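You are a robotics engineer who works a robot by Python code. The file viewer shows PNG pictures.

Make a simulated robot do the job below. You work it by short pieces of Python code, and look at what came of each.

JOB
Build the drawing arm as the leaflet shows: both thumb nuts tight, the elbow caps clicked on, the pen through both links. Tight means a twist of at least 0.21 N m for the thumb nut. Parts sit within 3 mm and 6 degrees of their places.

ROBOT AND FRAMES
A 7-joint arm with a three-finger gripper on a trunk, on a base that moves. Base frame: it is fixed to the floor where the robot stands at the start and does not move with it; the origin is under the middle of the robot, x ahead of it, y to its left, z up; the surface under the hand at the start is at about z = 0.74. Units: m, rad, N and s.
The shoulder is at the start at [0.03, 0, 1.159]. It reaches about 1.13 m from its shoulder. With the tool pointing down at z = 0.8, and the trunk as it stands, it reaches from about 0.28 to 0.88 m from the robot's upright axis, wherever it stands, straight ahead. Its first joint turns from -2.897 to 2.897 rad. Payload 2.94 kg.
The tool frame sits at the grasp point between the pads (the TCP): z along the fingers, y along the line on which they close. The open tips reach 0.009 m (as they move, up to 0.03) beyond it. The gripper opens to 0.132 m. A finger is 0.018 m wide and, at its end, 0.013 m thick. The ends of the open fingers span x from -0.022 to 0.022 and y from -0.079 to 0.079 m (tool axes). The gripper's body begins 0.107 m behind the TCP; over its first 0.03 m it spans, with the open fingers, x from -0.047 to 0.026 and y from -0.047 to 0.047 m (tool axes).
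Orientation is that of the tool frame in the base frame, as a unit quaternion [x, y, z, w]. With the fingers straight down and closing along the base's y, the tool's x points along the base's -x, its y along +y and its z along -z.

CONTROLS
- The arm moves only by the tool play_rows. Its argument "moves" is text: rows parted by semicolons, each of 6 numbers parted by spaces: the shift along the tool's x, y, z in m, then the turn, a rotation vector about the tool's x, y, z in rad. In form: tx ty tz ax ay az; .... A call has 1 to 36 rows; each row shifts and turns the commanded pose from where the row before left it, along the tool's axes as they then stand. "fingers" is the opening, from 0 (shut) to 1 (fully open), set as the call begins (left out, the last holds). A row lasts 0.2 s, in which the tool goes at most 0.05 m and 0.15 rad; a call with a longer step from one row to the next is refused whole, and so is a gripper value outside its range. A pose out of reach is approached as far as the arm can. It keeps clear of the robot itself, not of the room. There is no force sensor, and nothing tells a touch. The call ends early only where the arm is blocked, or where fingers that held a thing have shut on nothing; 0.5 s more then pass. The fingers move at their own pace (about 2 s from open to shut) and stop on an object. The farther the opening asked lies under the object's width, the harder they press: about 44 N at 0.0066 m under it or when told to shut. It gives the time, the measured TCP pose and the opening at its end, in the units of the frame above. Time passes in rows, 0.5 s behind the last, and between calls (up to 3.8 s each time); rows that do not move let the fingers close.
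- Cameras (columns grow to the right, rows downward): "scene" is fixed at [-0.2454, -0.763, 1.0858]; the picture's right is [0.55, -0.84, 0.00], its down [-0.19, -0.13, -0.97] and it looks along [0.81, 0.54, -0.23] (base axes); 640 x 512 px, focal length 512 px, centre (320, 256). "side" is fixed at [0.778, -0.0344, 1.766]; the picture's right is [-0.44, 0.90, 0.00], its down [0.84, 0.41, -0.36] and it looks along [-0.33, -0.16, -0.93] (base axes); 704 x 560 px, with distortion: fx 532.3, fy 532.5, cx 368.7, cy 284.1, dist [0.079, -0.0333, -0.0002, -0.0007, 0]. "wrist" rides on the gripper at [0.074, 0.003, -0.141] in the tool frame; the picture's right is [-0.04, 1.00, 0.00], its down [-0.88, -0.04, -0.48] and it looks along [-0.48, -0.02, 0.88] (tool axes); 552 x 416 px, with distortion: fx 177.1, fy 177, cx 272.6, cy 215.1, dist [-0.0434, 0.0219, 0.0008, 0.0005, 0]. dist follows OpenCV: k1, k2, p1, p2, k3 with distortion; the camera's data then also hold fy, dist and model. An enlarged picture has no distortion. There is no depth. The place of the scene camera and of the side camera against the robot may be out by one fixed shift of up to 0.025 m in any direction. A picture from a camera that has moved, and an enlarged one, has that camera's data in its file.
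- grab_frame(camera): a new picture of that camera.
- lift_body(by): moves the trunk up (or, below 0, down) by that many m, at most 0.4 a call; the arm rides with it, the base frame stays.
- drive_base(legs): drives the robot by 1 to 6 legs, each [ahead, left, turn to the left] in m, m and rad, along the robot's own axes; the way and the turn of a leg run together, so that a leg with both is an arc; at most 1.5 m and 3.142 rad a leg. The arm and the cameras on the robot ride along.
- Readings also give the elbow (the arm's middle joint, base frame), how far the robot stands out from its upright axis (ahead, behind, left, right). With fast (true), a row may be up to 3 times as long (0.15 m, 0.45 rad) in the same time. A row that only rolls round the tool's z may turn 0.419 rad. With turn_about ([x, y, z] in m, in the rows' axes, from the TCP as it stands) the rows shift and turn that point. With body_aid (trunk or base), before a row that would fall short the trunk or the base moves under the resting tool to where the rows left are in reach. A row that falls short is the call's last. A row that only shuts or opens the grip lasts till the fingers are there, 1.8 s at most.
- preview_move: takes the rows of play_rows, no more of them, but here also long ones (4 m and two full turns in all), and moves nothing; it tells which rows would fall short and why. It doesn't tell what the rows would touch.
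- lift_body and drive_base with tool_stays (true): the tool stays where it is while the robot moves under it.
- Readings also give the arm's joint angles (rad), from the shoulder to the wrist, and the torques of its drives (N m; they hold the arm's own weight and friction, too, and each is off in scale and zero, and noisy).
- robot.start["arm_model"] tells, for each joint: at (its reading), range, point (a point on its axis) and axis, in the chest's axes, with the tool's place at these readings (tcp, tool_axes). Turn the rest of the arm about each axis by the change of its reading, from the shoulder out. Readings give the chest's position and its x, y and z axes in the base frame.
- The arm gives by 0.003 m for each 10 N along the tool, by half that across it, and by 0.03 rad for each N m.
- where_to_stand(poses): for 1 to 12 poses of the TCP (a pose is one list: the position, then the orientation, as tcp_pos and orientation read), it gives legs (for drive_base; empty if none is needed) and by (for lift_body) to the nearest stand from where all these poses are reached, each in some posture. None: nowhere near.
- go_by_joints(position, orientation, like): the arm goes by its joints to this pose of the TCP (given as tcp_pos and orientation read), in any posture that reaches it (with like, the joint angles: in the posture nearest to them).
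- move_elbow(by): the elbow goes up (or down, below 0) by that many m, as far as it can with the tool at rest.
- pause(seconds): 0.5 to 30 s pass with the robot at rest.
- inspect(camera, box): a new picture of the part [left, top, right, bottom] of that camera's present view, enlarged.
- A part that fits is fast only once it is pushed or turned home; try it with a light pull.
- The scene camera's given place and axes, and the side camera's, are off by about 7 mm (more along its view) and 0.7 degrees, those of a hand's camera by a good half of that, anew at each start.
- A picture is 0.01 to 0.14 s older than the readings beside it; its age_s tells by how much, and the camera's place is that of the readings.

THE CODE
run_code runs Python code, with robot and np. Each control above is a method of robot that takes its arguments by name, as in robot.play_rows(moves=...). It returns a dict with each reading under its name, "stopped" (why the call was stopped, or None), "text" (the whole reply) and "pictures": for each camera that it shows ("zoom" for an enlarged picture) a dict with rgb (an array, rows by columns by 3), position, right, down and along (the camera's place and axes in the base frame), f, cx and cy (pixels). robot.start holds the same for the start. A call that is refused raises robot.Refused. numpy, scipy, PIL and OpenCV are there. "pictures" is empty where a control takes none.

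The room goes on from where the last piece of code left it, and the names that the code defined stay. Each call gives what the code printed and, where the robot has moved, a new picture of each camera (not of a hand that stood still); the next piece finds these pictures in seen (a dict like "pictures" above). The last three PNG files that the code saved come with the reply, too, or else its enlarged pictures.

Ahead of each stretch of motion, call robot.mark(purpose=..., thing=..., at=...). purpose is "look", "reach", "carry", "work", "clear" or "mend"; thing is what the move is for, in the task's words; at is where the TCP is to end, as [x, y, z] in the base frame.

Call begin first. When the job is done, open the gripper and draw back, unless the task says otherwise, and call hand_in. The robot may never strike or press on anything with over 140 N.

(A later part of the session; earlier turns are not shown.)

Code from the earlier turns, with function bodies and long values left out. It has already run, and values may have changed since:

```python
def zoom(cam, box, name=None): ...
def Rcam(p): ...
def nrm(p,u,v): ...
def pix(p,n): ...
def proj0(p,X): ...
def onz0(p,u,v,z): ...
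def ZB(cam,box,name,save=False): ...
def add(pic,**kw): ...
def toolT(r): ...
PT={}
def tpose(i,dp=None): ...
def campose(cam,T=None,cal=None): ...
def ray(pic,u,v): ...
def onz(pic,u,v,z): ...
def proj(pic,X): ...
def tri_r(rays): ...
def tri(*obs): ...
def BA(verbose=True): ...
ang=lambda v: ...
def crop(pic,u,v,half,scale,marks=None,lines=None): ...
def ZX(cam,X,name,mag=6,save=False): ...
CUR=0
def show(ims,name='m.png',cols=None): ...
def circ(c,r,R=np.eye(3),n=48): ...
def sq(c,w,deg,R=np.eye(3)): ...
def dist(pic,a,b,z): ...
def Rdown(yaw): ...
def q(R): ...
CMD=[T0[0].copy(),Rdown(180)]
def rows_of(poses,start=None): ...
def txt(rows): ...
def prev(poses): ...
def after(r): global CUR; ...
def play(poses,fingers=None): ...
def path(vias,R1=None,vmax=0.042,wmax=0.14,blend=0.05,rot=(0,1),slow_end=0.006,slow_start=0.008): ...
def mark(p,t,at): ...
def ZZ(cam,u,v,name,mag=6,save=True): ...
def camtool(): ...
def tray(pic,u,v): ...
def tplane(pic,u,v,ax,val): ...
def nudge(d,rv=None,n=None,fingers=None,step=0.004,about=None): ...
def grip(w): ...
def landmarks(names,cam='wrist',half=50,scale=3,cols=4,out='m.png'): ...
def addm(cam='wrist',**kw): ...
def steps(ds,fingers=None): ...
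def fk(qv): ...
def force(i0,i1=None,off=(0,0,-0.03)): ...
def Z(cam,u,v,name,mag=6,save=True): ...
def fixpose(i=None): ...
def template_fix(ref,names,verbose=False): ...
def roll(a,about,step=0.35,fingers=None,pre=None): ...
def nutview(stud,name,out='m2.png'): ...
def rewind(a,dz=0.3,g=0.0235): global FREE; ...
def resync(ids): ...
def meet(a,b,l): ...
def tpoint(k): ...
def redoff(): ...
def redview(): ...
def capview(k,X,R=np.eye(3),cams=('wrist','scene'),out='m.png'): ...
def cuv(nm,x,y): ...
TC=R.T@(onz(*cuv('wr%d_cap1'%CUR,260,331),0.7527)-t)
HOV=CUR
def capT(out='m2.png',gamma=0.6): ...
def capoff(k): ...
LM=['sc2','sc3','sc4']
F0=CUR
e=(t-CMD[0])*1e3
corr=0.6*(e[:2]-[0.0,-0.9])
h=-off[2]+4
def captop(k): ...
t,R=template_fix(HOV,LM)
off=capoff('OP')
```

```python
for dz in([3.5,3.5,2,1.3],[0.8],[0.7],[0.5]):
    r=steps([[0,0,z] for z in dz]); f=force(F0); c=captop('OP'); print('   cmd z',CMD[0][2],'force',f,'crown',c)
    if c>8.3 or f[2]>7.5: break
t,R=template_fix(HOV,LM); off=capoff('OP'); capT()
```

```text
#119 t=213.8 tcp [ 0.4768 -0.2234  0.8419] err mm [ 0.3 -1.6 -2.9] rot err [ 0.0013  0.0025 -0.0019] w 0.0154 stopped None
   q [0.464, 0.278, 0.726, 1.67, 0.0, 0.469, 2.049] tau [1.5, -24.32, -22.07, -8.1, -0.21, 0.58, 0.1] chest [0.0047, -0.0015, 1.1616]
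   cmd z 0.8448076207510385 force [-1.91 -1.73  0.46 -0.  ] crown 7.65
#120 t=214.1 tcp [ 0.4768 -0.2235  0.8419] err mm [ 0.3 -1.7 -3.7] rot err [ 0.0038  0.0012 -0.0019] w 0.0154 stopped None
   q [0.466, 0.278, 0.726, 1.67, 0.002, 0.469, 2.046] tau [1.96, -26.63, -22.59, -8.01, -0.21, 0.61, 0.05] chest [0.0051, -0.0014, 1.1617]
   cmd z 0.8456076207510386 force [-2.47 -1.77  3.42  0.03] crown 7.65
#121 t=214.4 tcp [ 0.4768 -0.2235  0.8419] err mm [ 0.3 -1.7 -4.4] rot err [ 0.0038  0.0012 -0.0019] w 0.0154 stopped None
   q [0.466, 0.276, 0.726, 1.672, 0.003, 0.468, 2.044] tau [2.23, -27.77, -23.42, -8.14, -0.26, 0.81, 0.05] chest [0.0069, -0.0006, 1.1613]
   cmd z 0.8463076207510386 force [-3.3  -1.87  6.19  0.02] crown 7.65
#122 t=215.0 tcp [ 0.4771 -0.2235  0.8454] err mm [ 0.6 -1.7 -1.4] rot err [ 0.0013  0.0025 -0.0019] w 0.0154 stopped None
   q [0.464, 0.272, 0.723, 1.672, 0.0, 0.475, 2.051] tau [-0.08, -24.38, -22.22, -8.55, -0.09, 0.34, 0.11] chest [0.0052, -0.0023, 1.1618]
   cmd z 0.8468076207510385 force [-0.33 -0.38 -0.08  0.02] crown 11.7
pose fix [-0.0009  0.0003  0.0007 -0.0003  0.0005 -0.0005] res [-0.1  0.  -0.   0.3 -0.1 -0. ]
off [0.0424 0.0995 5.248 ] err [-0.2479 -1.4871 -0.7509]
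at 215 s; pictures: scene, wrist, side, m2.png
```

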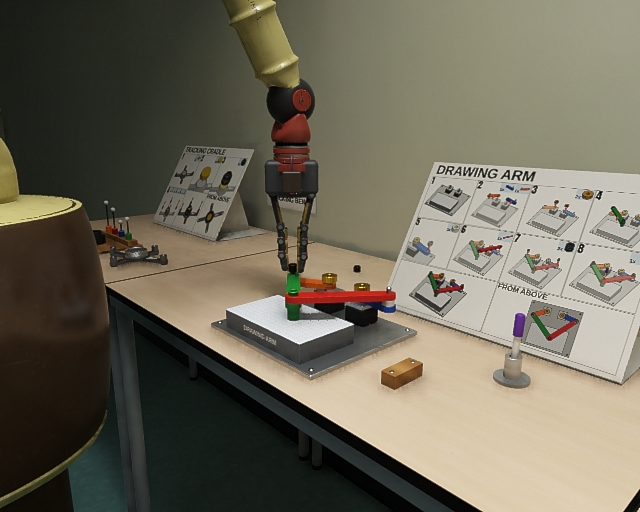

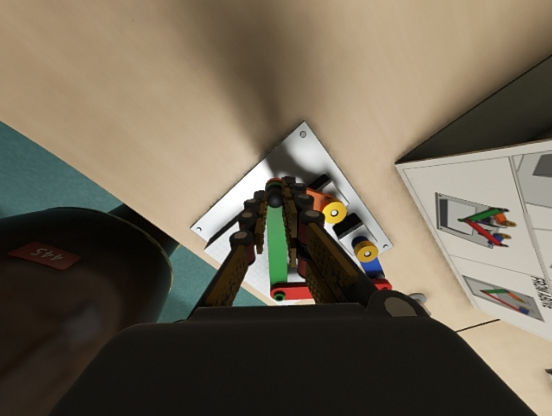

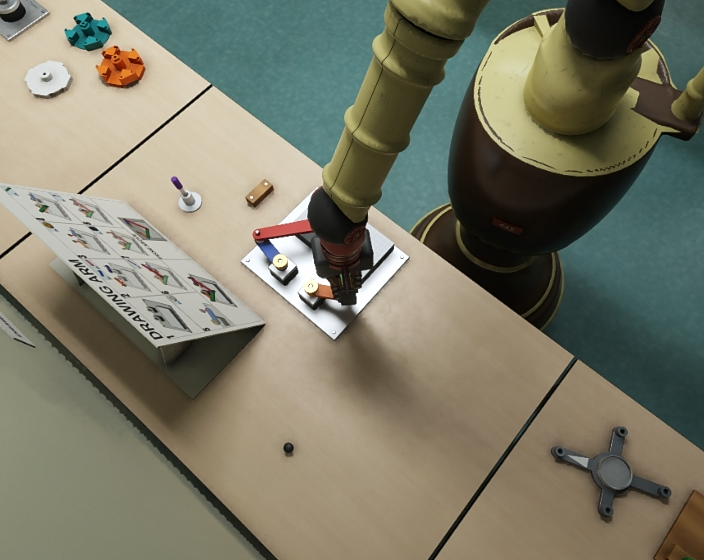

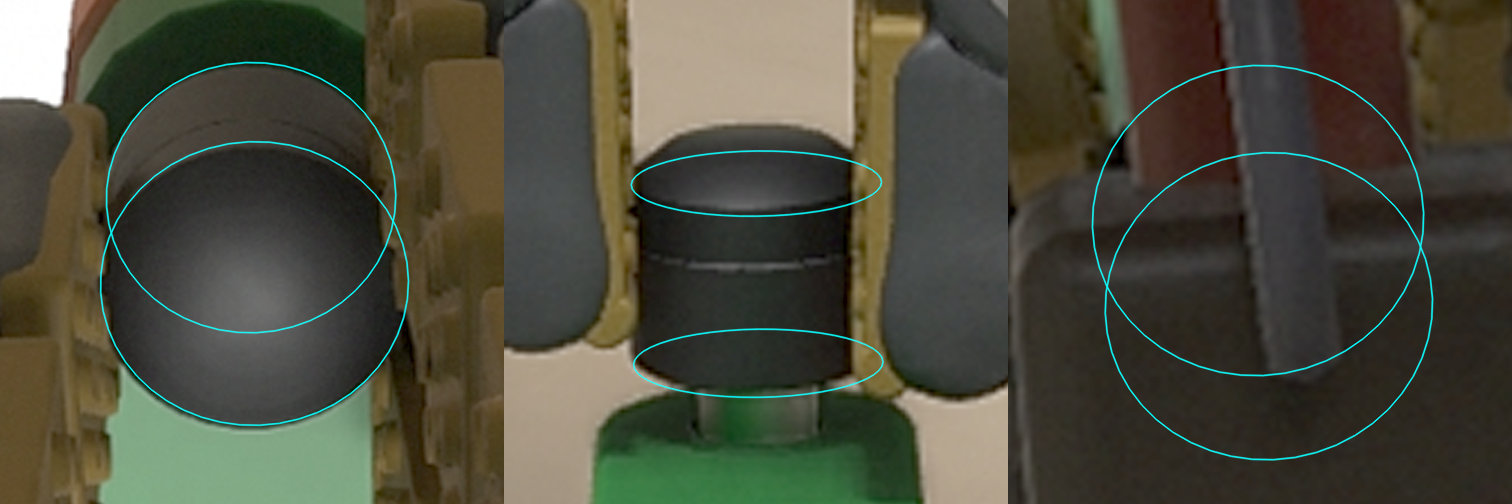

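```python
r=steps([[0,0,3],[0,0,4],[0,0,3],[0,0,1.5],[0,0,0],[0,0,-1.5],[0,0,-3],[0,0,-3],[0,0,-2.5]])
f=force(F0); print(f)
t,R=template_fix(HOV,LM); off=capoff('OP'); print('crown',captop('OP'))
assert off[2]>2 and f[2]>-3.5
r=steps([[0,0.1,-2.5],[0,0,-2.5],[0,0,-2]]); print('   force',force(F0),'crown',captop('OP'))
r=steps([[0,0,-2.3],[0,0,-2.3],[0,0,-2]]); print('   force',force(F0),'crown',captop('OP'),CMD[0])
t,R=template_fix(HOV,LM); off=capoff('OP'); capT()
```

```text
#123 t=217.2 tcp [ 0.4767 -0.2227  0.8469] err mm [ 0.2 -0.9 -1.4] rot err [ 0.0013  0.0025 -0.0019] w 0.0154 stopped None
   q [0.463, 0.271, 0.721, 1.672, -0.002, 0.478, 2.053] tau [-0.14, -25.4, -22.07, -8.24, -0.02, 0.18, 0.12] chest [0.0056, -0.0024, 1.1617]
[-0.01 -0.18  0.12  0.01]
pose fix [-0.0002 -0.0002  0.0007 -0.0002  0.0003 -0.0004] res [-0.1  0.1 -0.   0.2  0.1 -0.1]
off [-0.2381 -0.2973  3.7493] err [ 0.026  -1.094  -0.7525]
crown 13.2
#124 t=218.0 tcp [ 0.4781 -0.2226  0.8433] err mm [ 1.6 -0.9  2. ] rot err [-0.0025  0.0013  0.    ] w 0.0154 stopped None
   q [0.464, 0.276, 0.726, 1.67, -0.002, 0.466, 2.053] tau [0.24, -19.95, -18.04, -6.72, -0.05, 0.16, 0.1] chest [0.0048, -0.0021, 1.1619]
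   force [ 0.18 -0.76 -9.93  0.02] crown 8.85
#125 t=218.8 tcp [ 0.4769 -0.2237  0.843 ] err mm [ 0.4 -2.   8.3] rot err [-0.0012  0.0038  0.    ] w 0.0154 stopped None
   q [0.464, 0.284, 0.724, 1.663, -0.003, 0.469, 2.054] tau [-0.92, -14.26, -14.29, -5.74, 0.12, -0.58, 0.08] chest [0.0025, 0.0014, 1.1635]
   force [  3.34  -0.33 -22.37   0.05] crown 7.6 [ 0.4765 -0.2217  0.8347]
pose fix [-0.0004  0.0007 -0.001   0.0006 -0.0002 -0.0014] res [ 0.  -0.3 -0.4  0.1  0.1  0. ]
off [-0.265  -0.1091  9.3154] err [ 0.0804 -1.3269  7.2823]
at 219 s; pictures: scene, wrist, side, m2.png
```

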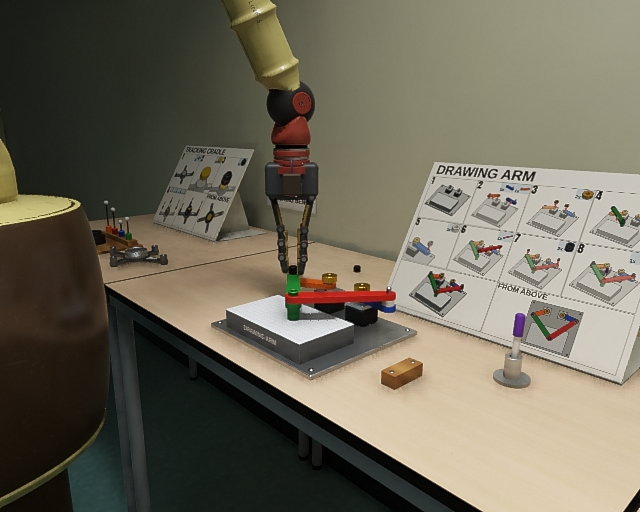

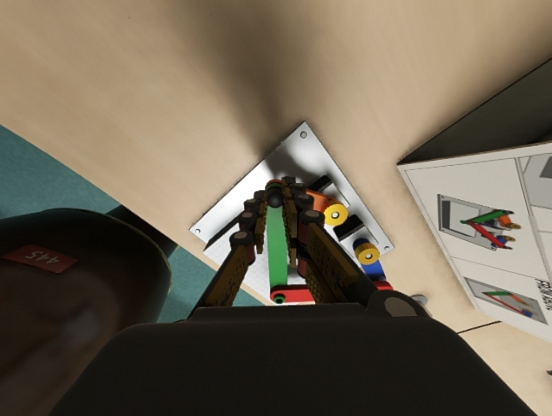

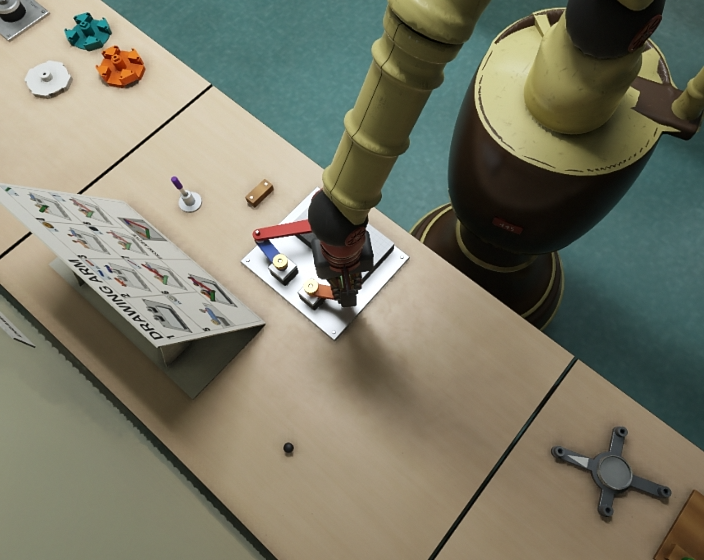

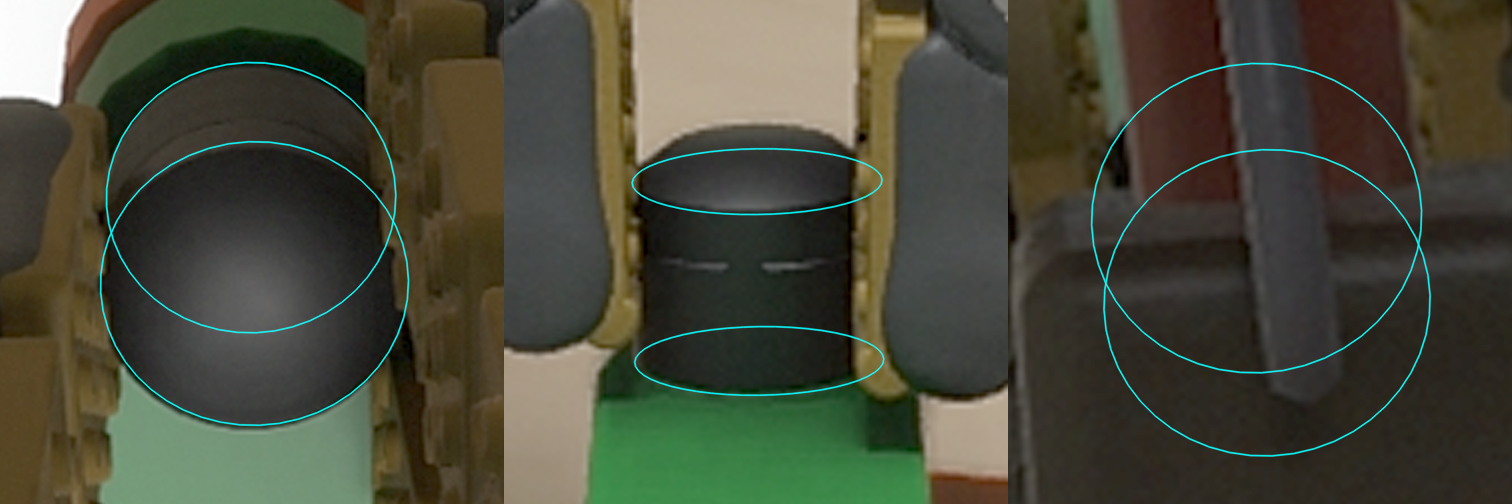

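```python
def lightpull(k,first,c0):
    for dz in [first]+[[0.5]]*5:
        r=steps([[0,0,z] for z in dz]); f=force(F0); c=captop(k); print('   cmd z',CMD[0][2],'force',f,'crown',c)
        if c>c0+0.6 or f[2]>2.0: break
    return f,c
f,c=lightpull('OP',[3.5,3.5,2,1.0],7.6)
```

```text
#126 t=219.8 tcp [ 0.477  -0.2239  0.8431] err mm [ 0.5 -2.2 -1.6] rot err [ 0.0032  0.0095 -0.0019] w 0.0154 stopped None
   q [0.464, 0.283, 0.723, 1.665, -0.002, 0.476, 2.051] tau [0.79, -25.86, -22.94, -9.51, 0.11, -0.48, 0.04] chest [0.0038, -0.0003, 1.1618]
   cmd z 0.8447076207510387 force [ 1.91 -1.27 -0.6   0.04] crown 7.65
#127 t=220.2 tcp [ 0.477  -0.2238  0.8431] err mm [ 0.5 -2.1 -2.1] rot err [ 0.002   0.0069 -0.0019] w 0.0154 stopped None
   q [0.464, 0.281, 0.724, 1.667, 0.0, 0.473, 2.051] tau [-0.57, -25.71, -22.8, -9.14, 0.08, -0.16, 0.08] chest [0.0041, -0.0004, 1.1618]
   cmd z 0.8452076207510386 force [1.47 0.08 0.18 0.04] crown 7.65
#128 t=220.5 tcp [ 0.477  -0.2238  0.8431] err mm [ 0.5 -2.1 -2.6] rot err [ 0.002   0.0069 -0.0019] w 0.0154 stopped None
   q [0.464, 0.279, 0.724, 1.669, -0.002, 0.473, 2.053] tau [-0.08, -27.27, -23.88, -9.41, 0.1, -0.03, 0.12] chest [0.0067, -0.0016, 1.1611]
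   cmd z 0.8457076207510386 force [ 0.8  -0.11  3.39 -0.01] crown 7.65
at 221 s; pictures: scene, wrist, side, 679_zoom.png, 681_zoom.png, 683_zoom.png
```

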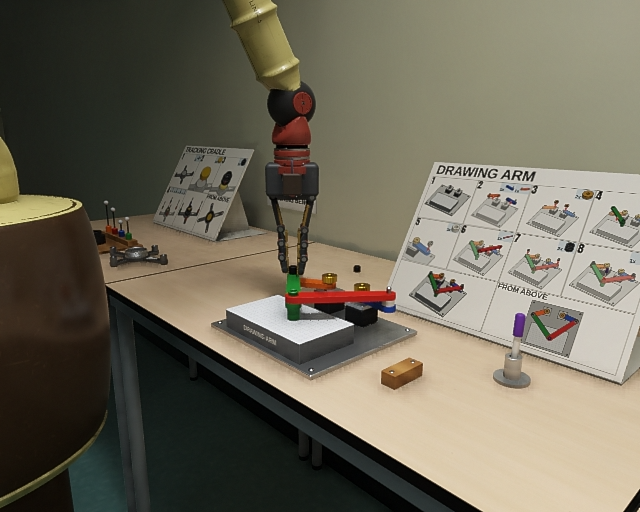

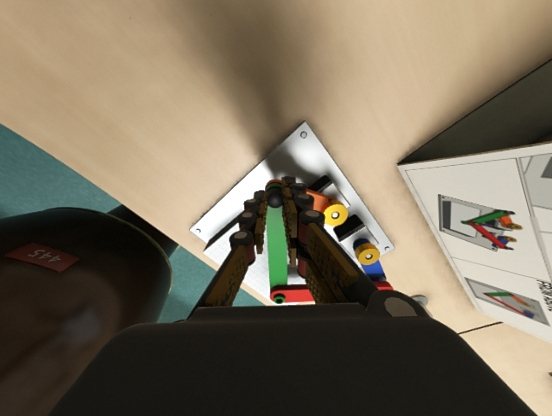

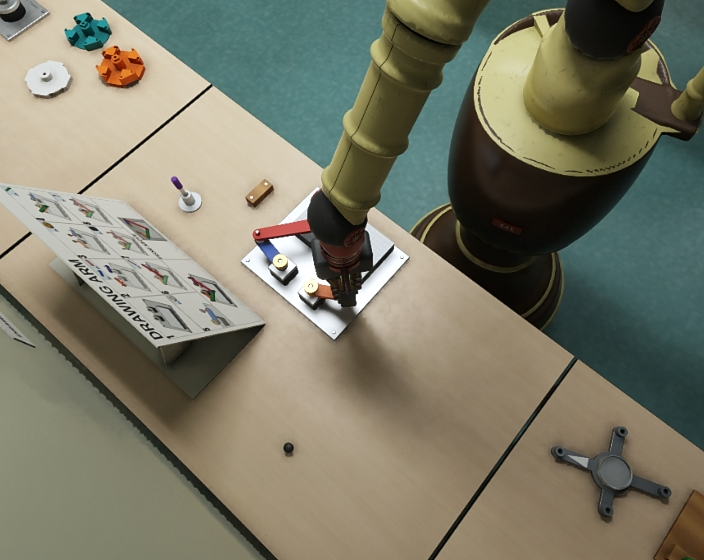

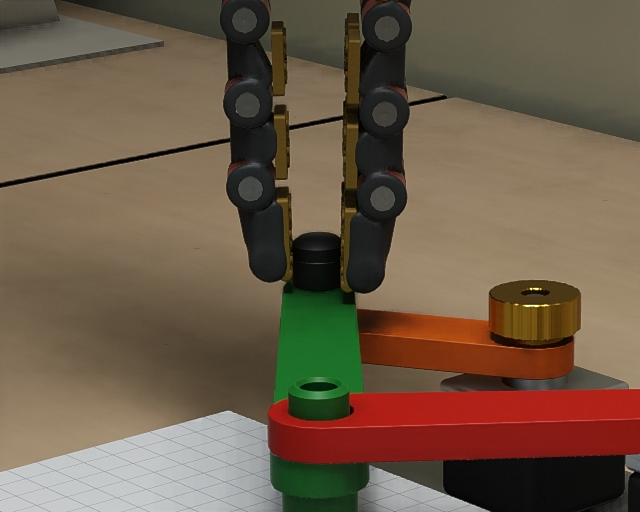

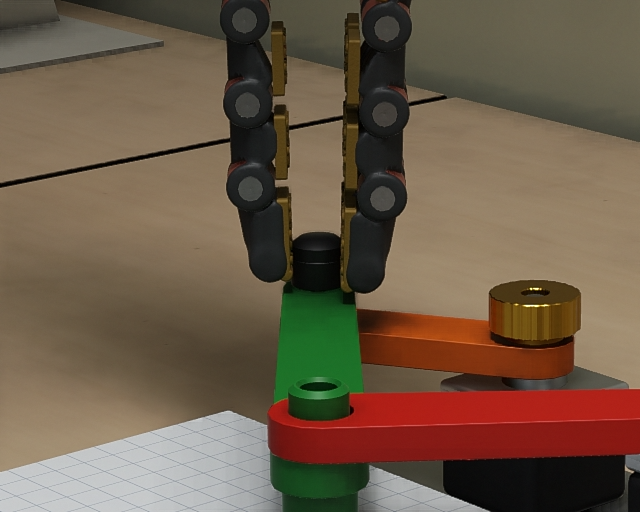

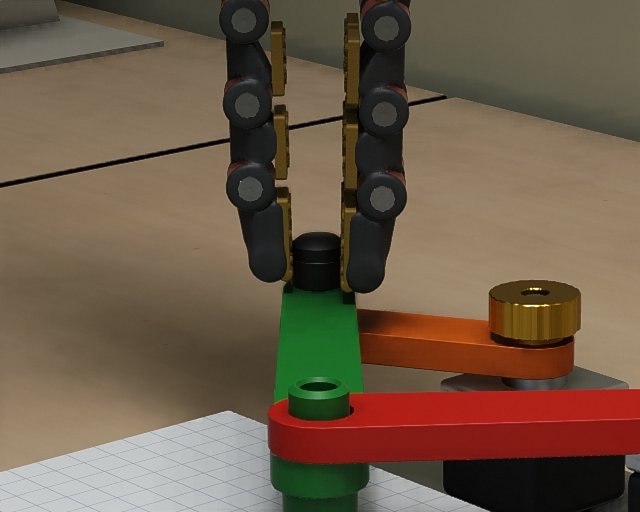

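```python
mark('clear','elbow cap',CMD[0]+[0,0,0.04])
r=steps([[0,0,-1.2]],0.040/0.132)
if r['gripper_width']<0.03: grip(0.040)
print('crown',captop('OP'))
BIAS=np.array([0.0,-0.0003,-0.002])
goal=np.r_[PT['cap2'][:2],0.795]-BIAS
mark('reach','elbow cap',np.r_[PT['cap2'][:2],0.772])
ps=path([CMD[0]+[0,0,0.04],np.r_[goal[:2],0.855],goal],Rdown(30),blend=0.03,rot=(0.12,0.88),slow_start=0.006); print(len(ps))
prev(ps)
r=play(ps)
print('crown',captop('OP'))
capview('cap2',PT['cap2'])
ZX('scene',PT['OP'],'c25',6,True);
```

```text
#129 t=221.4 tcp [ 0.4785 -0.2244  0.843 ] err mm [ 2.  -2.7 -1.5] rot err [ 0.0032  0.0031 -0.0019] w 0.0396 stopped None
   q [0.466, 0.278, 0.724, 1.669, 0.003, 0.471, 2.046] tau [0.7, -24.3, -21.87, -8.52, 0.07, 0.27, 0.04] chest [0.0067, -0.0015, 1.1612]
crown 7.6
13
every row is in reach
#130 t=224.5 tcp [ 0.7688 -0.1965  0.7941] err mm [ 1.3  0.2 -2.9] rot err [ 0.0014  0.0024 -0.0016] w 0.0396 stopped None
   q [0.262, 0.963, 0.391, 0.901, 0.0, 0.88, 2.356] tau [0.7, -39.73, -26.44, -11.88, -0.01, 0.22, 0.05] chest [0.008, -0.0002, 1.1619]
crown 7.6
at 224 s; pictures: scene, wrist, side, m.png, c25.png
```

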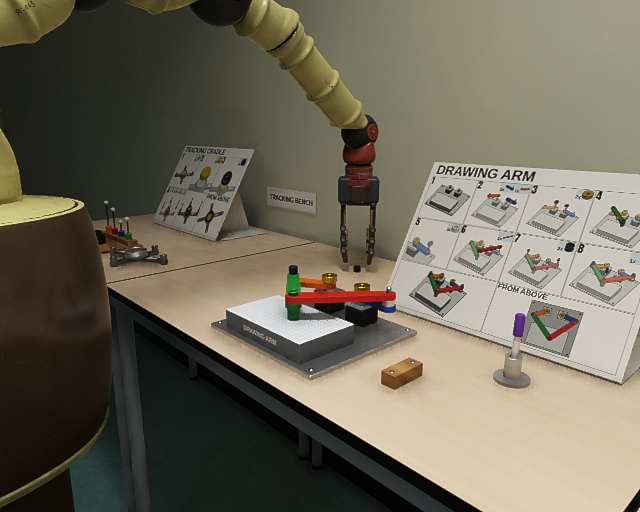

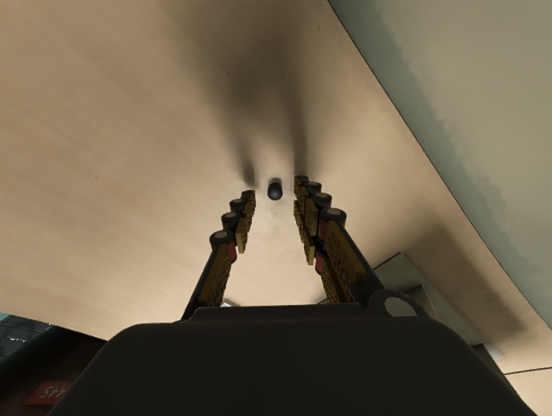

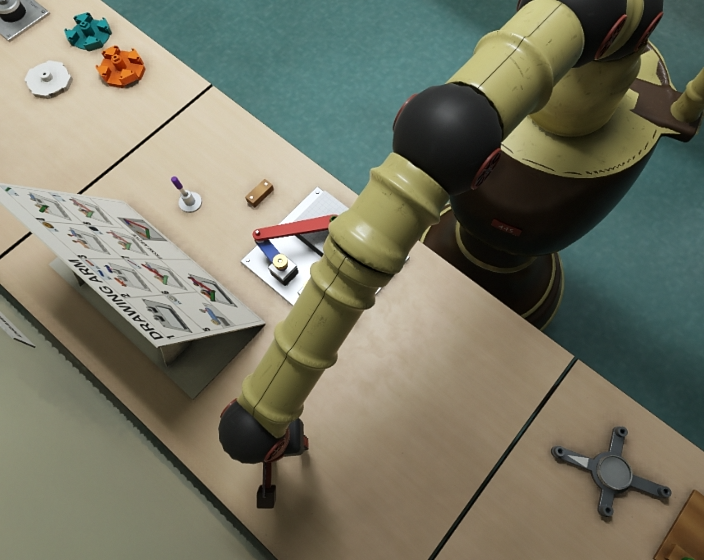

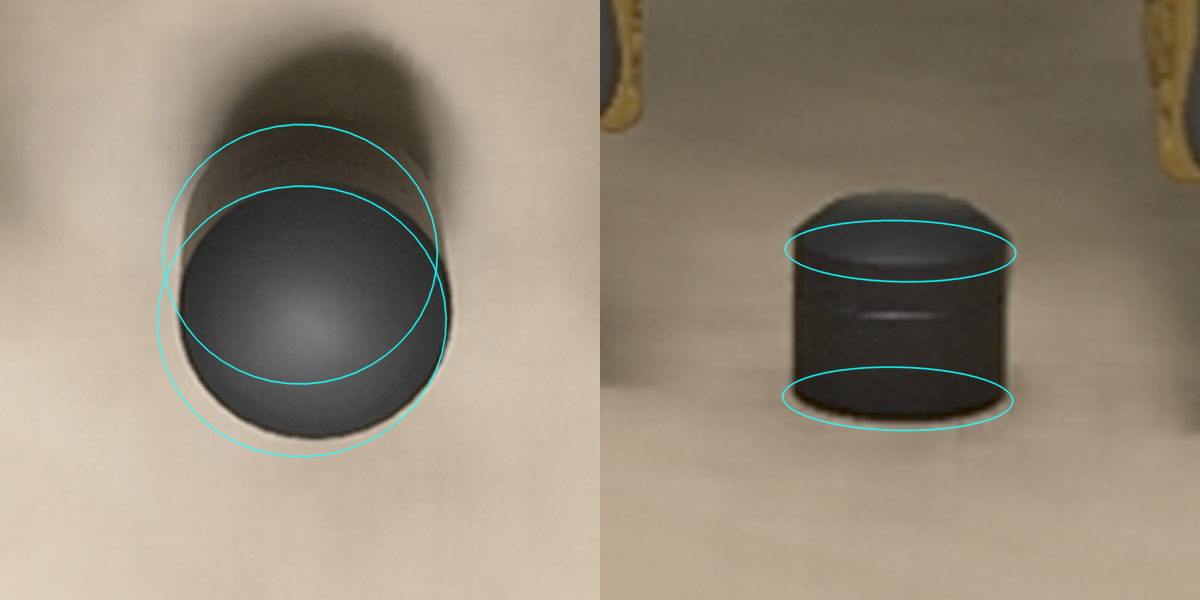

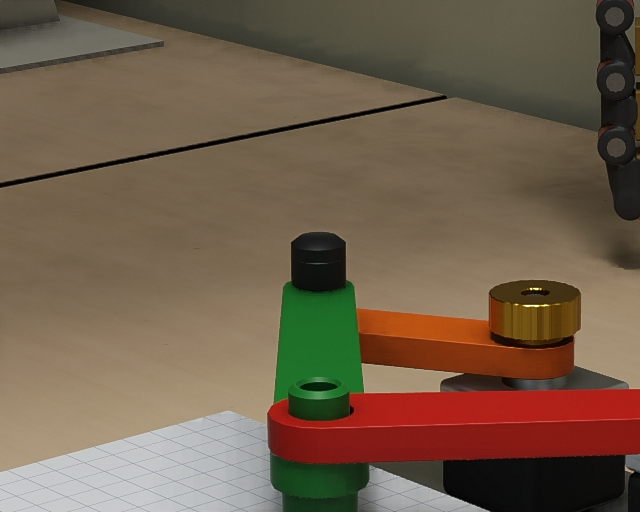

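```python
t,R=tpose(CUR); c=onz(*cuv('wr%d_cap2'%CUR,316,311),0.7524); print(c)
d=np.r_[c[:2],0.772]-t-R@np.array([0,0.0007,0.022])*[1,1,0]; print(d); assert np.abs(d[:2]).max()<0.004
nudge(d,step=0.008)
r=grip(0); print(force(CUR-2))
capT()
```

```text
[ 0.7689 -0.1973  0.7524]
[-0.0002 -0.0002 -0.0221]
#131 t=225.6 tcp [ 0.7679 -0.1965  0.7724] err mm [ 0.6  0.5 -2.5] rot err [ 0.0014  0.0024 -0.0016] w 0.0396 stopped None
   q [0.26, 0.998, 0.394, 0.883, 0.0, 0.86, 2.356] tau [0.41, -40.14, -26.26, -11.62, 0.01, 0.2, 0.06] chest [0.0081, -0.0002, 1.1619]
#132 t=226.9 tcp [ 0.7679 -0.1966  0.7722] err mm [ 0.6  0.4 -2.7] rot err [ 0.0014  0.0024 -0.0016] w 0.0156 stopped None
   q [0.26, 1.0, 0.393, 0.881, 0.0, 0.864, 2.356] tau [0.34, -39.74, -26.55, -11.9, 0.0, 0.28, 0.06] chest [0.0078, -0.0002, 1.1619]
[-0.12  0.24  0.24 -0.  ]
at 227 s; pictures: scene, wrist, side, m2.png
```

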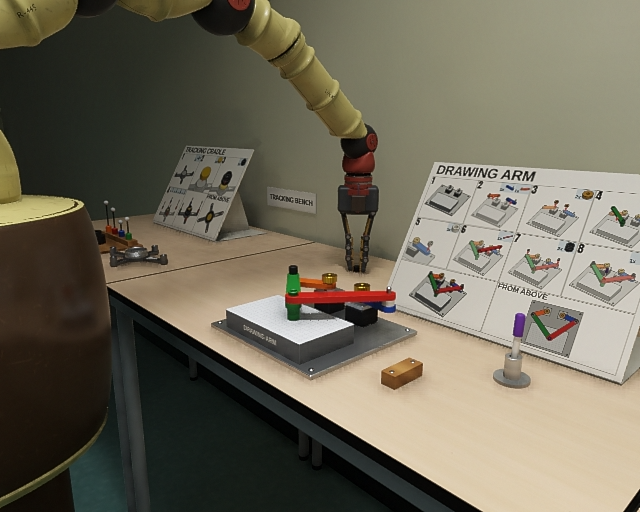

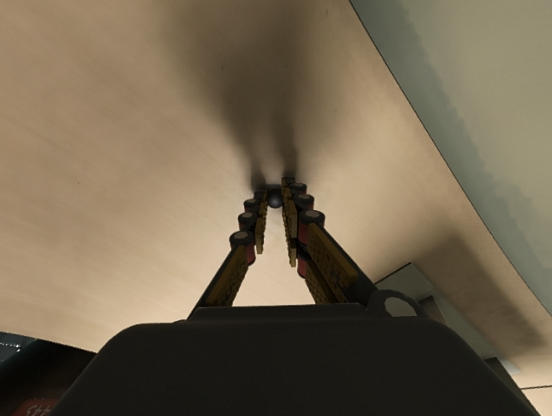

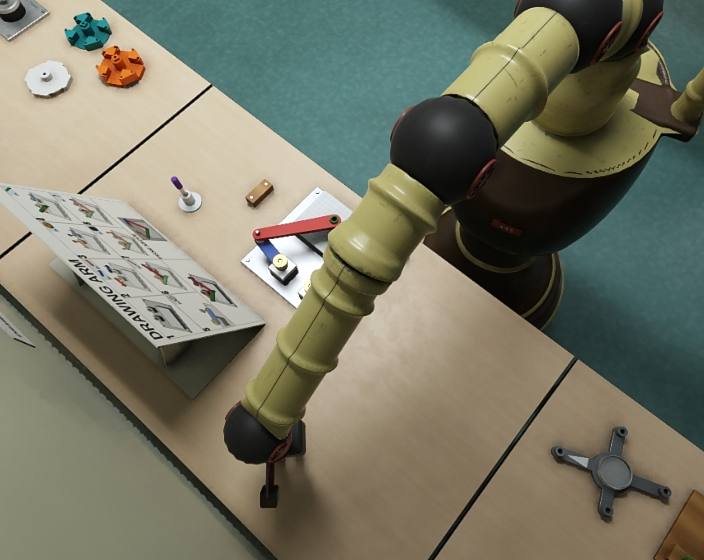

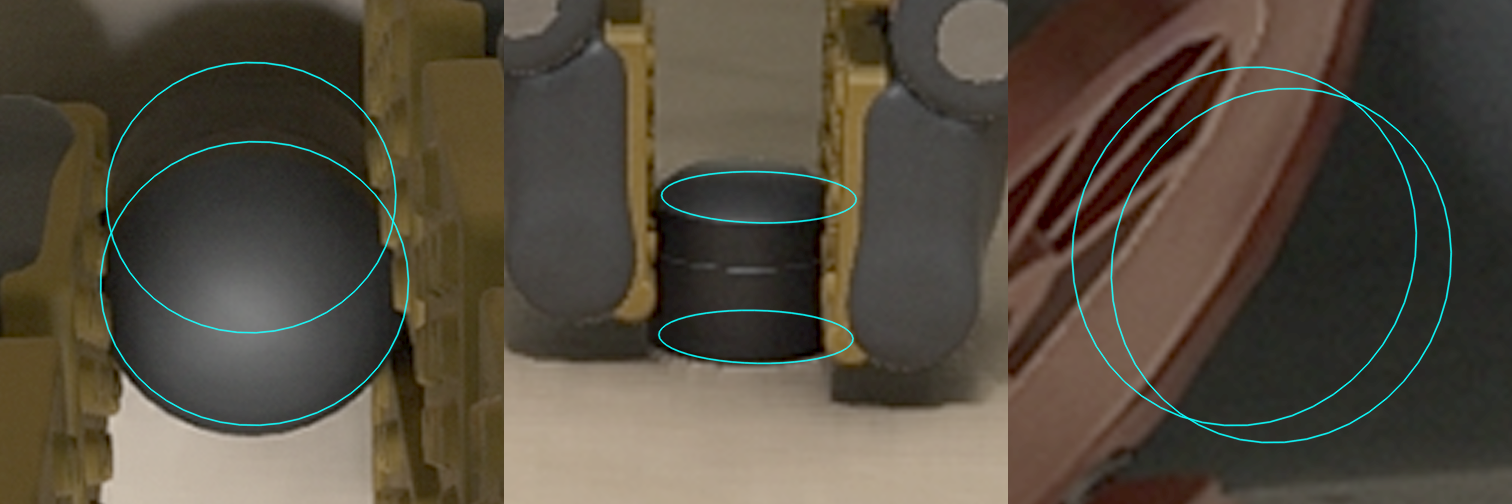

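```python
TC=TC+[-0.0004,0,0]
Rg=Rdown(27); BIAS=np.array([0.0015,-0.0008,-0.002])
goal=PT['BP']+[0,0,0.013+0.003]-Rg@TC-BIAS
ps=path([CMD[0]+[0,0,0.085],[0.53,-0.29,0.895],goal+[0,0,0.03],goal],Rg,blend=0.06,rot=(0.15,0.85),slow_start=0.004,slow_end=0.003); print(len(ps))
prev(ps)
mark('carry','elbow cap',goal-[0,0,0.006])
r=play(ps); HOV=F0=CUR
landmarks(['sc1','sc3','bs1','bs2','sc2','pen','GT','BP'])
capT()
```

```text
16
every row is in reach
#133 t=230.5 tcp [ 0.4441 -0.4306  0.8621] err mm [-0.  -0.9 -4.4] rot err [ 0.001   0.0044 -0.0007] w 0.0156 stopped None
   q [0.805, 0.44, 0.614, 1.438, 0.002, 0.648, 1.864] tau [0.96, -30.32, -24.01, -9.87, 0.06, 0.22, 0.03] chest [0.0039, -0.0032, 1.1614]
at 230 s; pictures: scene, wrist, side, m.png, m2.png
```

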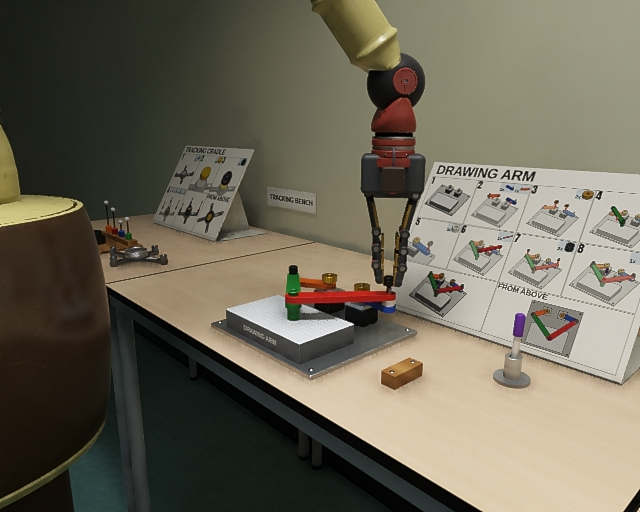

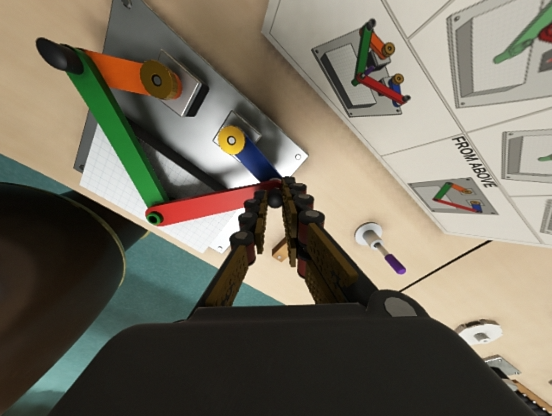

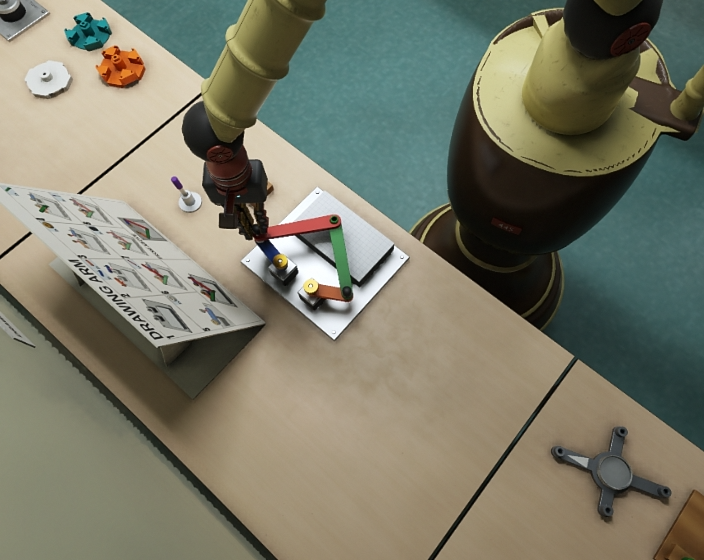

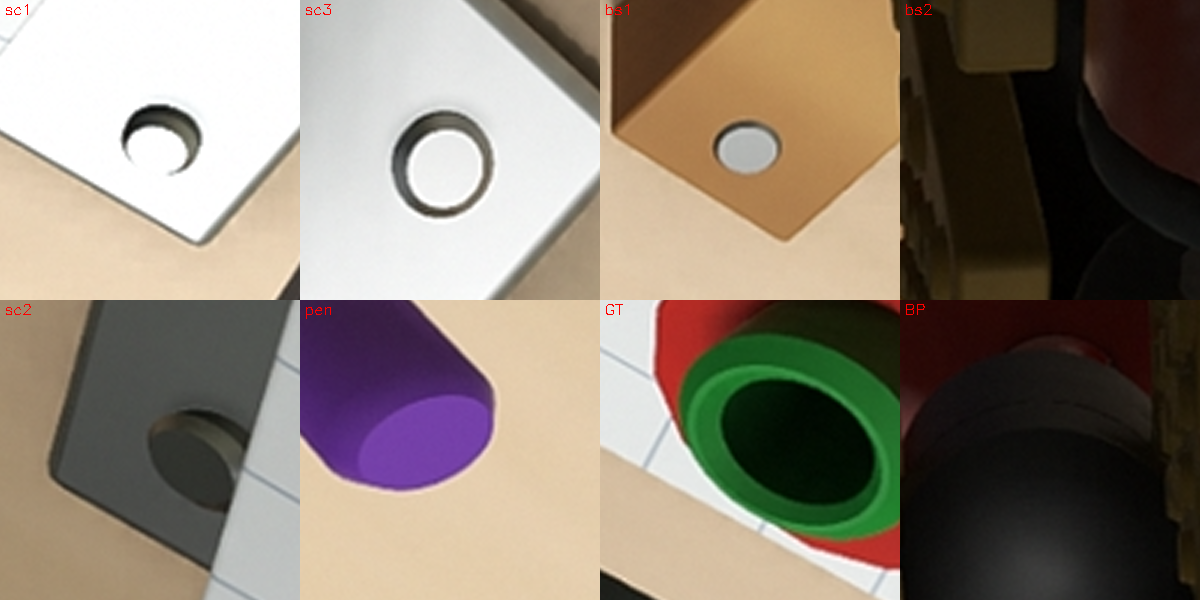

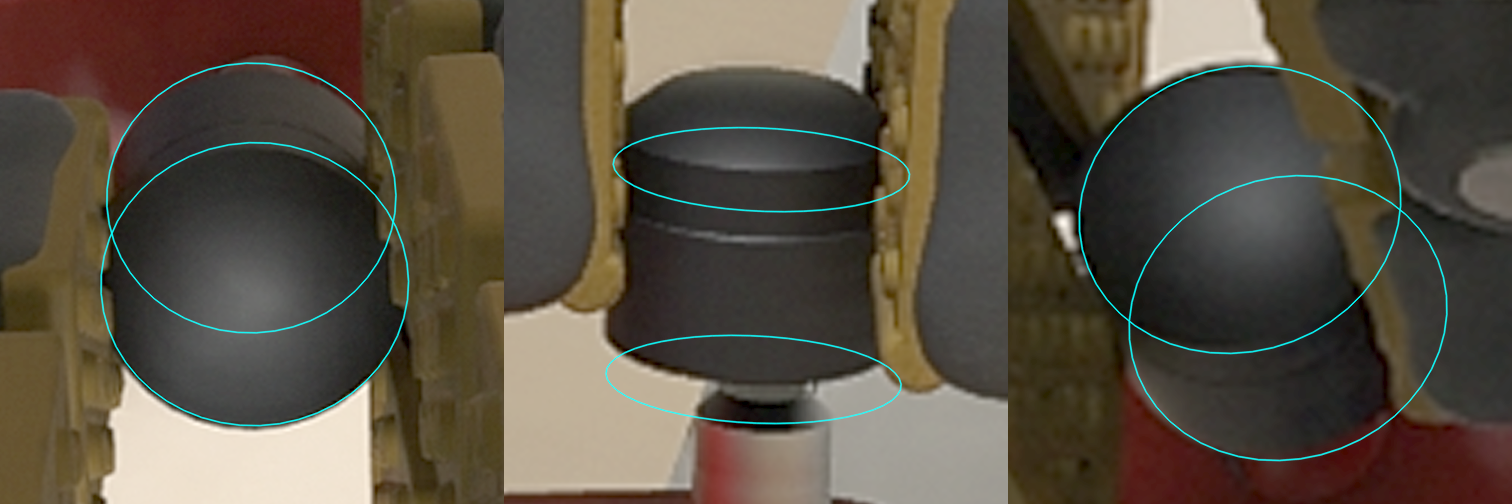

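```python
addm(sc1=(157,151),sc3=(444,168),bs1=(747,149),pen=(424,443,1.5),sc2=(191,470,2)); t,R=fixpose()
off=capoff('BP'); assert np.abs(off[:2]).max()<3.2 and -6<off[2]<-1
print('GT now',onz(*cuv('wr%d_GT'%CUR,790,447),0.8263),PT['GT'])
e=(t-CMD[0])*1e3; corr=0.6*(e[:2]-[1.5,-0.9]); h=-off[2]+3.2; print(corr)
r=steps([[off[0]+corr[0],off[1]+corr[1],-0.1*h],[0,0,-0.3*h],[0,0,-0.35*h],[0,0,-0.25*h]])
print(force(HOV)); LM=['sc1','sc3','bs1','pen']
t,R=template_fix(HOV,LM,True); off=capoff('BP'); capT(); print('crown',captop('BP'))
```

```text
pose fix [ 0.0016  0.0004  0.0021  0.0009 -0.0003 -0.0009] res [ 0.3 -0.1 -0.2 -0.2  0.6  0.2  0.   0.4 -0.8 -0.5]
off [ 0.1013 -0.4267 -2.8027] err [ 1.5323 -0.4324 -2.393 ]
GT now [ 0.3569 -0.3118  0.8263] [ 0.3557 -0.311   0.8263]
[0.0194 0.2805]
#134 t=231.5 tcp [ 0.4447 -0.4303  0.8598] err mm [ 0.4 -0.4 -0.7] rot err [-0.0005  0.0019 -0.0007] w 0.0156 stopped None
   q [0.806, 0.445, 0.618, 1.436, 0.002, 0.639, 1.864] tau [0.08, -28.69, -22.44, -8.86, -0.07, 0.66, 0.11] chest [0.0037, -0.0031, 1.1614]
[-0.92  0.97 -1.66 -0.04]
sc1 0.97523445 -2 1
sc3 0.9521766 -2 1
bs1 0.9707052 -2 1
pen 0.9691959 0 1
pose fix [ 0.0002 -0.0005 -0.0004  0.0002 -0.0002 -0.0004] res [-0.2  0.1  0.3 -0.3  0.6  0.2 -0.4  0. ]
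off [0.786  0.2776 1.936 ] err [ 0.6505 -0.9218 -1.1319]
crown 14.65
at 231 s; pictures: scene, wrist, side, m2.png
```

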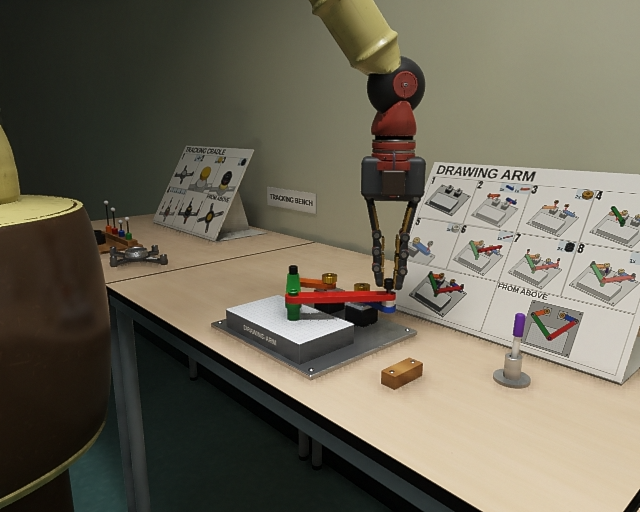

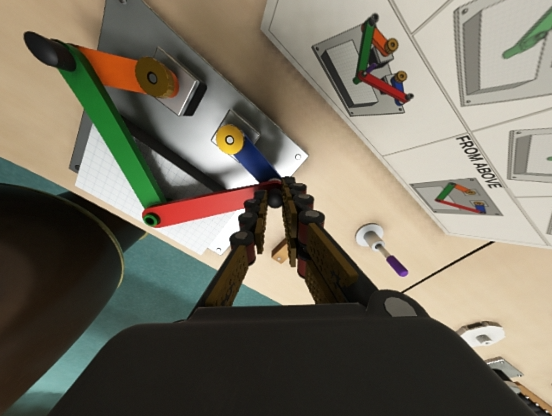

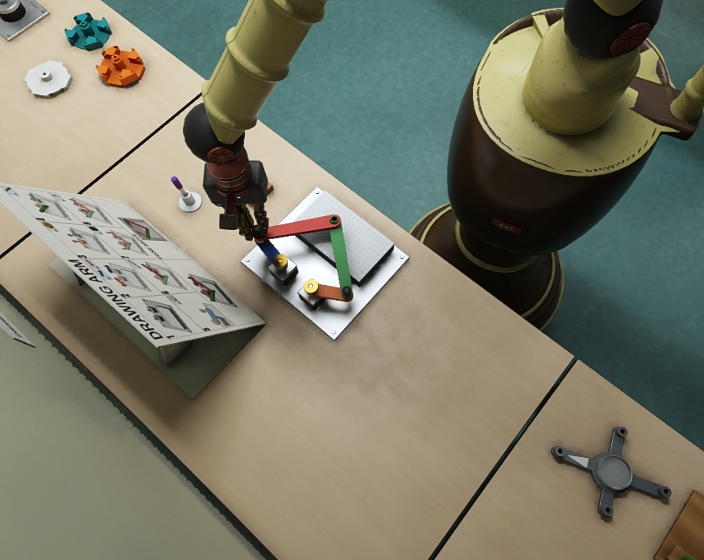

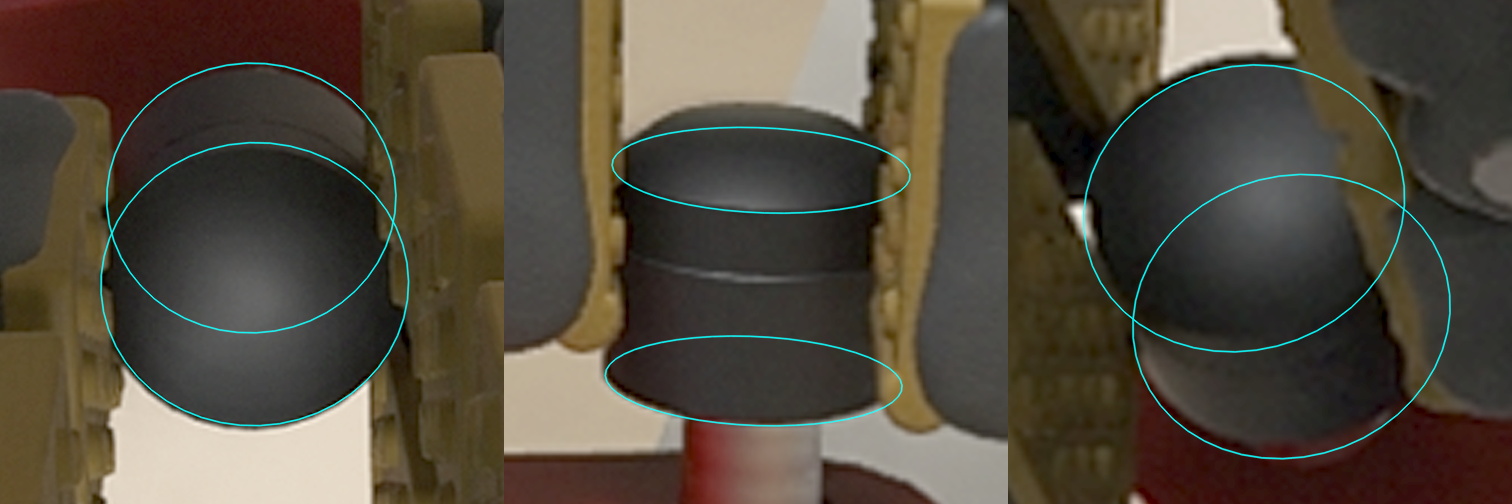

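```python
mark('work','elbow cap',CMD[0]-[0,0,0.008])
r=steps([[0.7,0,-0.3],[0,0,-2.2],[0,0,-2.5],[0,0,-2]]); f=force(F0); c=captop('BP'); print('   force',f,'crown',c)
assert c<10
r=steps([[-f[0]*0.1,-f[1]*0.1,-2.3],[0,0,-2.3],[0,0,-2.3],[0,0,-2]]); f=force(F0); c=captop('BP'); print('   force',f,'crown',c,CMD[0])
t,R=template_fix(HOV,LM); off=capoff('BP'); capT()
```

```text
#135 t=232.4 tcp [ 0.4452 -0.4307  0.8537] err mm [ 0.2 -0.8  0.2] rot err [ 0.0009 -0.0039 -0.0031] w 0.0156 stopped None
   q [0.808, 0.456, 0.62, 1.429, 0.007, 0.632, 1.857] tau [0.92, -26.61, -20.82, -7.98, -0.3, 0.42, 0.05] chest [0.004, -0.0023, 1.1617]
   force [-1.28 -0.4  -5.76  0.02] crown 8.7
#136 t=233.4 tcp [ 0.4462 -0.4307  0.8528] err mm [ 1.1 -0.9  8.2] rot err [ 0.0014 -0.0058 -0.0031] w 0.0156 stopped None
   q [0.808, 0.466, 0.62, 1.421, 0.01, 0.632, 1.854] tau [3.15, -17.7, -15.38, -6.41, -1.0, -0.84, 0.11] chest [0.0019, -0.0008, 1.1616]
   force [ -1.03  -6.36 -22.15  -0.04] crown 7.6 [ 0.4451 -0.4298  0.8446]
pose fix [-0.0003 -0.0001 -0.0005  0.0003  0.0001  0.001 ] res [-0.   0.1 -0.4  0.   0.6 -0.1 -0.1 -0. ]
off [-0.4847  0.2171  9.0535] err [ 0.8514 -0.9637  7.6443]
at 233 s; pictures: scene, wrist, side, m2.png
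```

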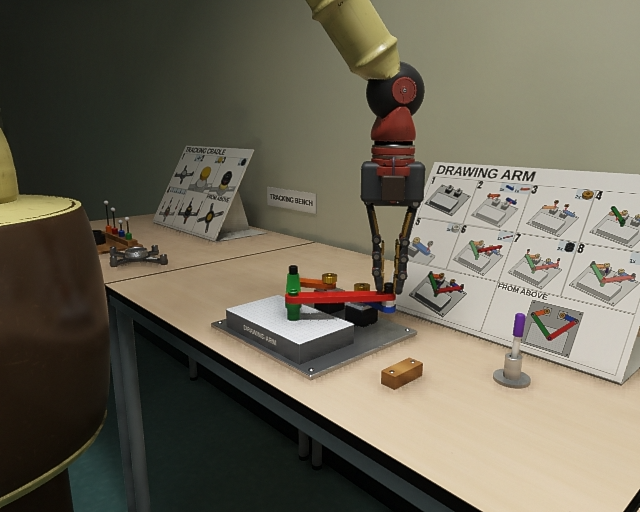

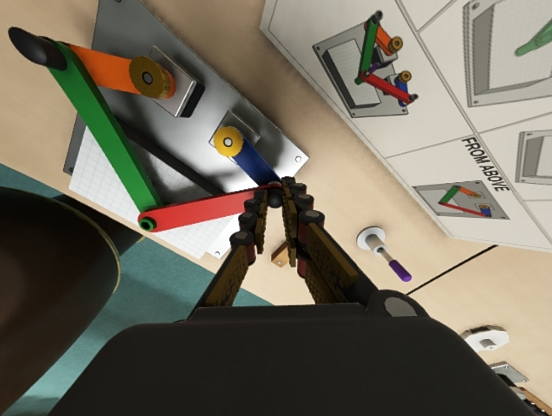

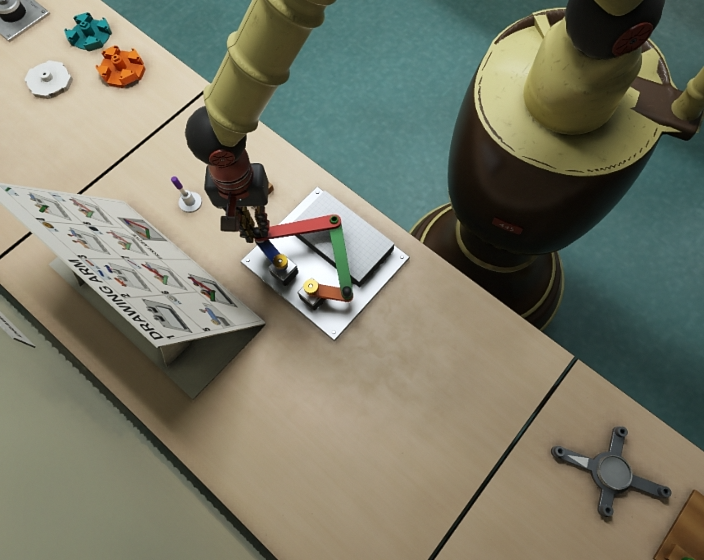

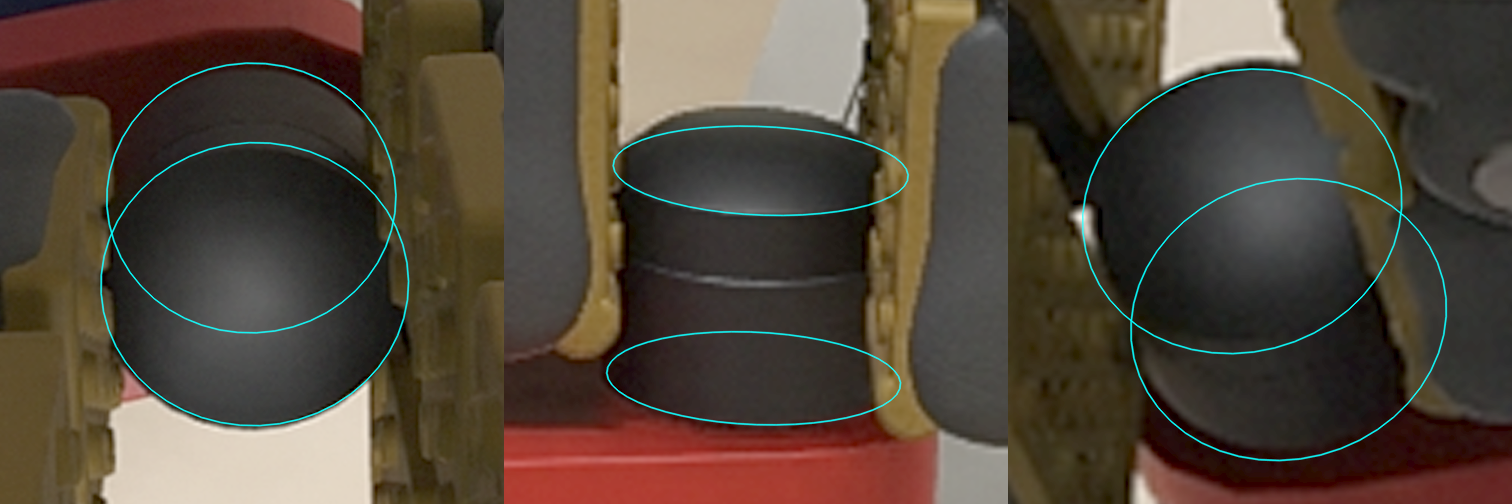

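```python
f,c=lightpull('BP',[3.5,3.5,2,0.8],7.6)
capT()
```

```text
#137 t=234.4 tcp [ 0.4463 -0.4307  0.8529] err mm [ 1.2 -0.9 -1.5] rot err [ 0.0009 -0.0039 -0.0031] w 0.0156 stopped None
   q [0.806, 0.457, 0.621, 1.429, 0.007, 0.63, 1.859] tau [1.4, -28.63, -22.37, -8.7, -0.38, 0.52, 0.06] chest [0.0049, -0.0015, 1.1615]
   cmd z 0.8544422982882174 force [-2.   -0.56 -2.23  0.  ] crown 7.65
#138 t=234.8 tcp [ 0.4463 -0.4306  0.8529] err mm [ 1.2 -0.8 -2. ] rot err [-0.001  -0.0044 -0.0007] w 0.0156 stopped None
   q [0.806, 0.456, 0.621, 1.431, 0.007, 0.627, 1.859] tau [3.57, -29.86, -22.96, -8.66, -0.81, 0.94, 0.11] chest [0.0051, -0.0018, 1.1615]
   cmd z 0.8549422982882173 force [-5.2  -1.64  0.6  -0.06] crown 7.65
#139 t=235.2 tcp [ 0.4462 -0.4306  0.8529] err mm [ 1.1 -0.8 -2.5] rot err [-0.001  -0.0044 -0.0031] w 0.0156 stopped None
   q [0.808, 0.454, 0.623, 1.433, 0.007, 0.625, 1.859] tau [1.59, -31.03, -23.9, -8.65, -0.44, 1.29, 0.06] chest [0.0067, -0.003, 1.1616]
   cmd z 0.8554422982882173 force [-4.07  1.1   3.44  0.  ] crown 7.7
at 235 s; pictures: scene, wrist, side, m2.png
```

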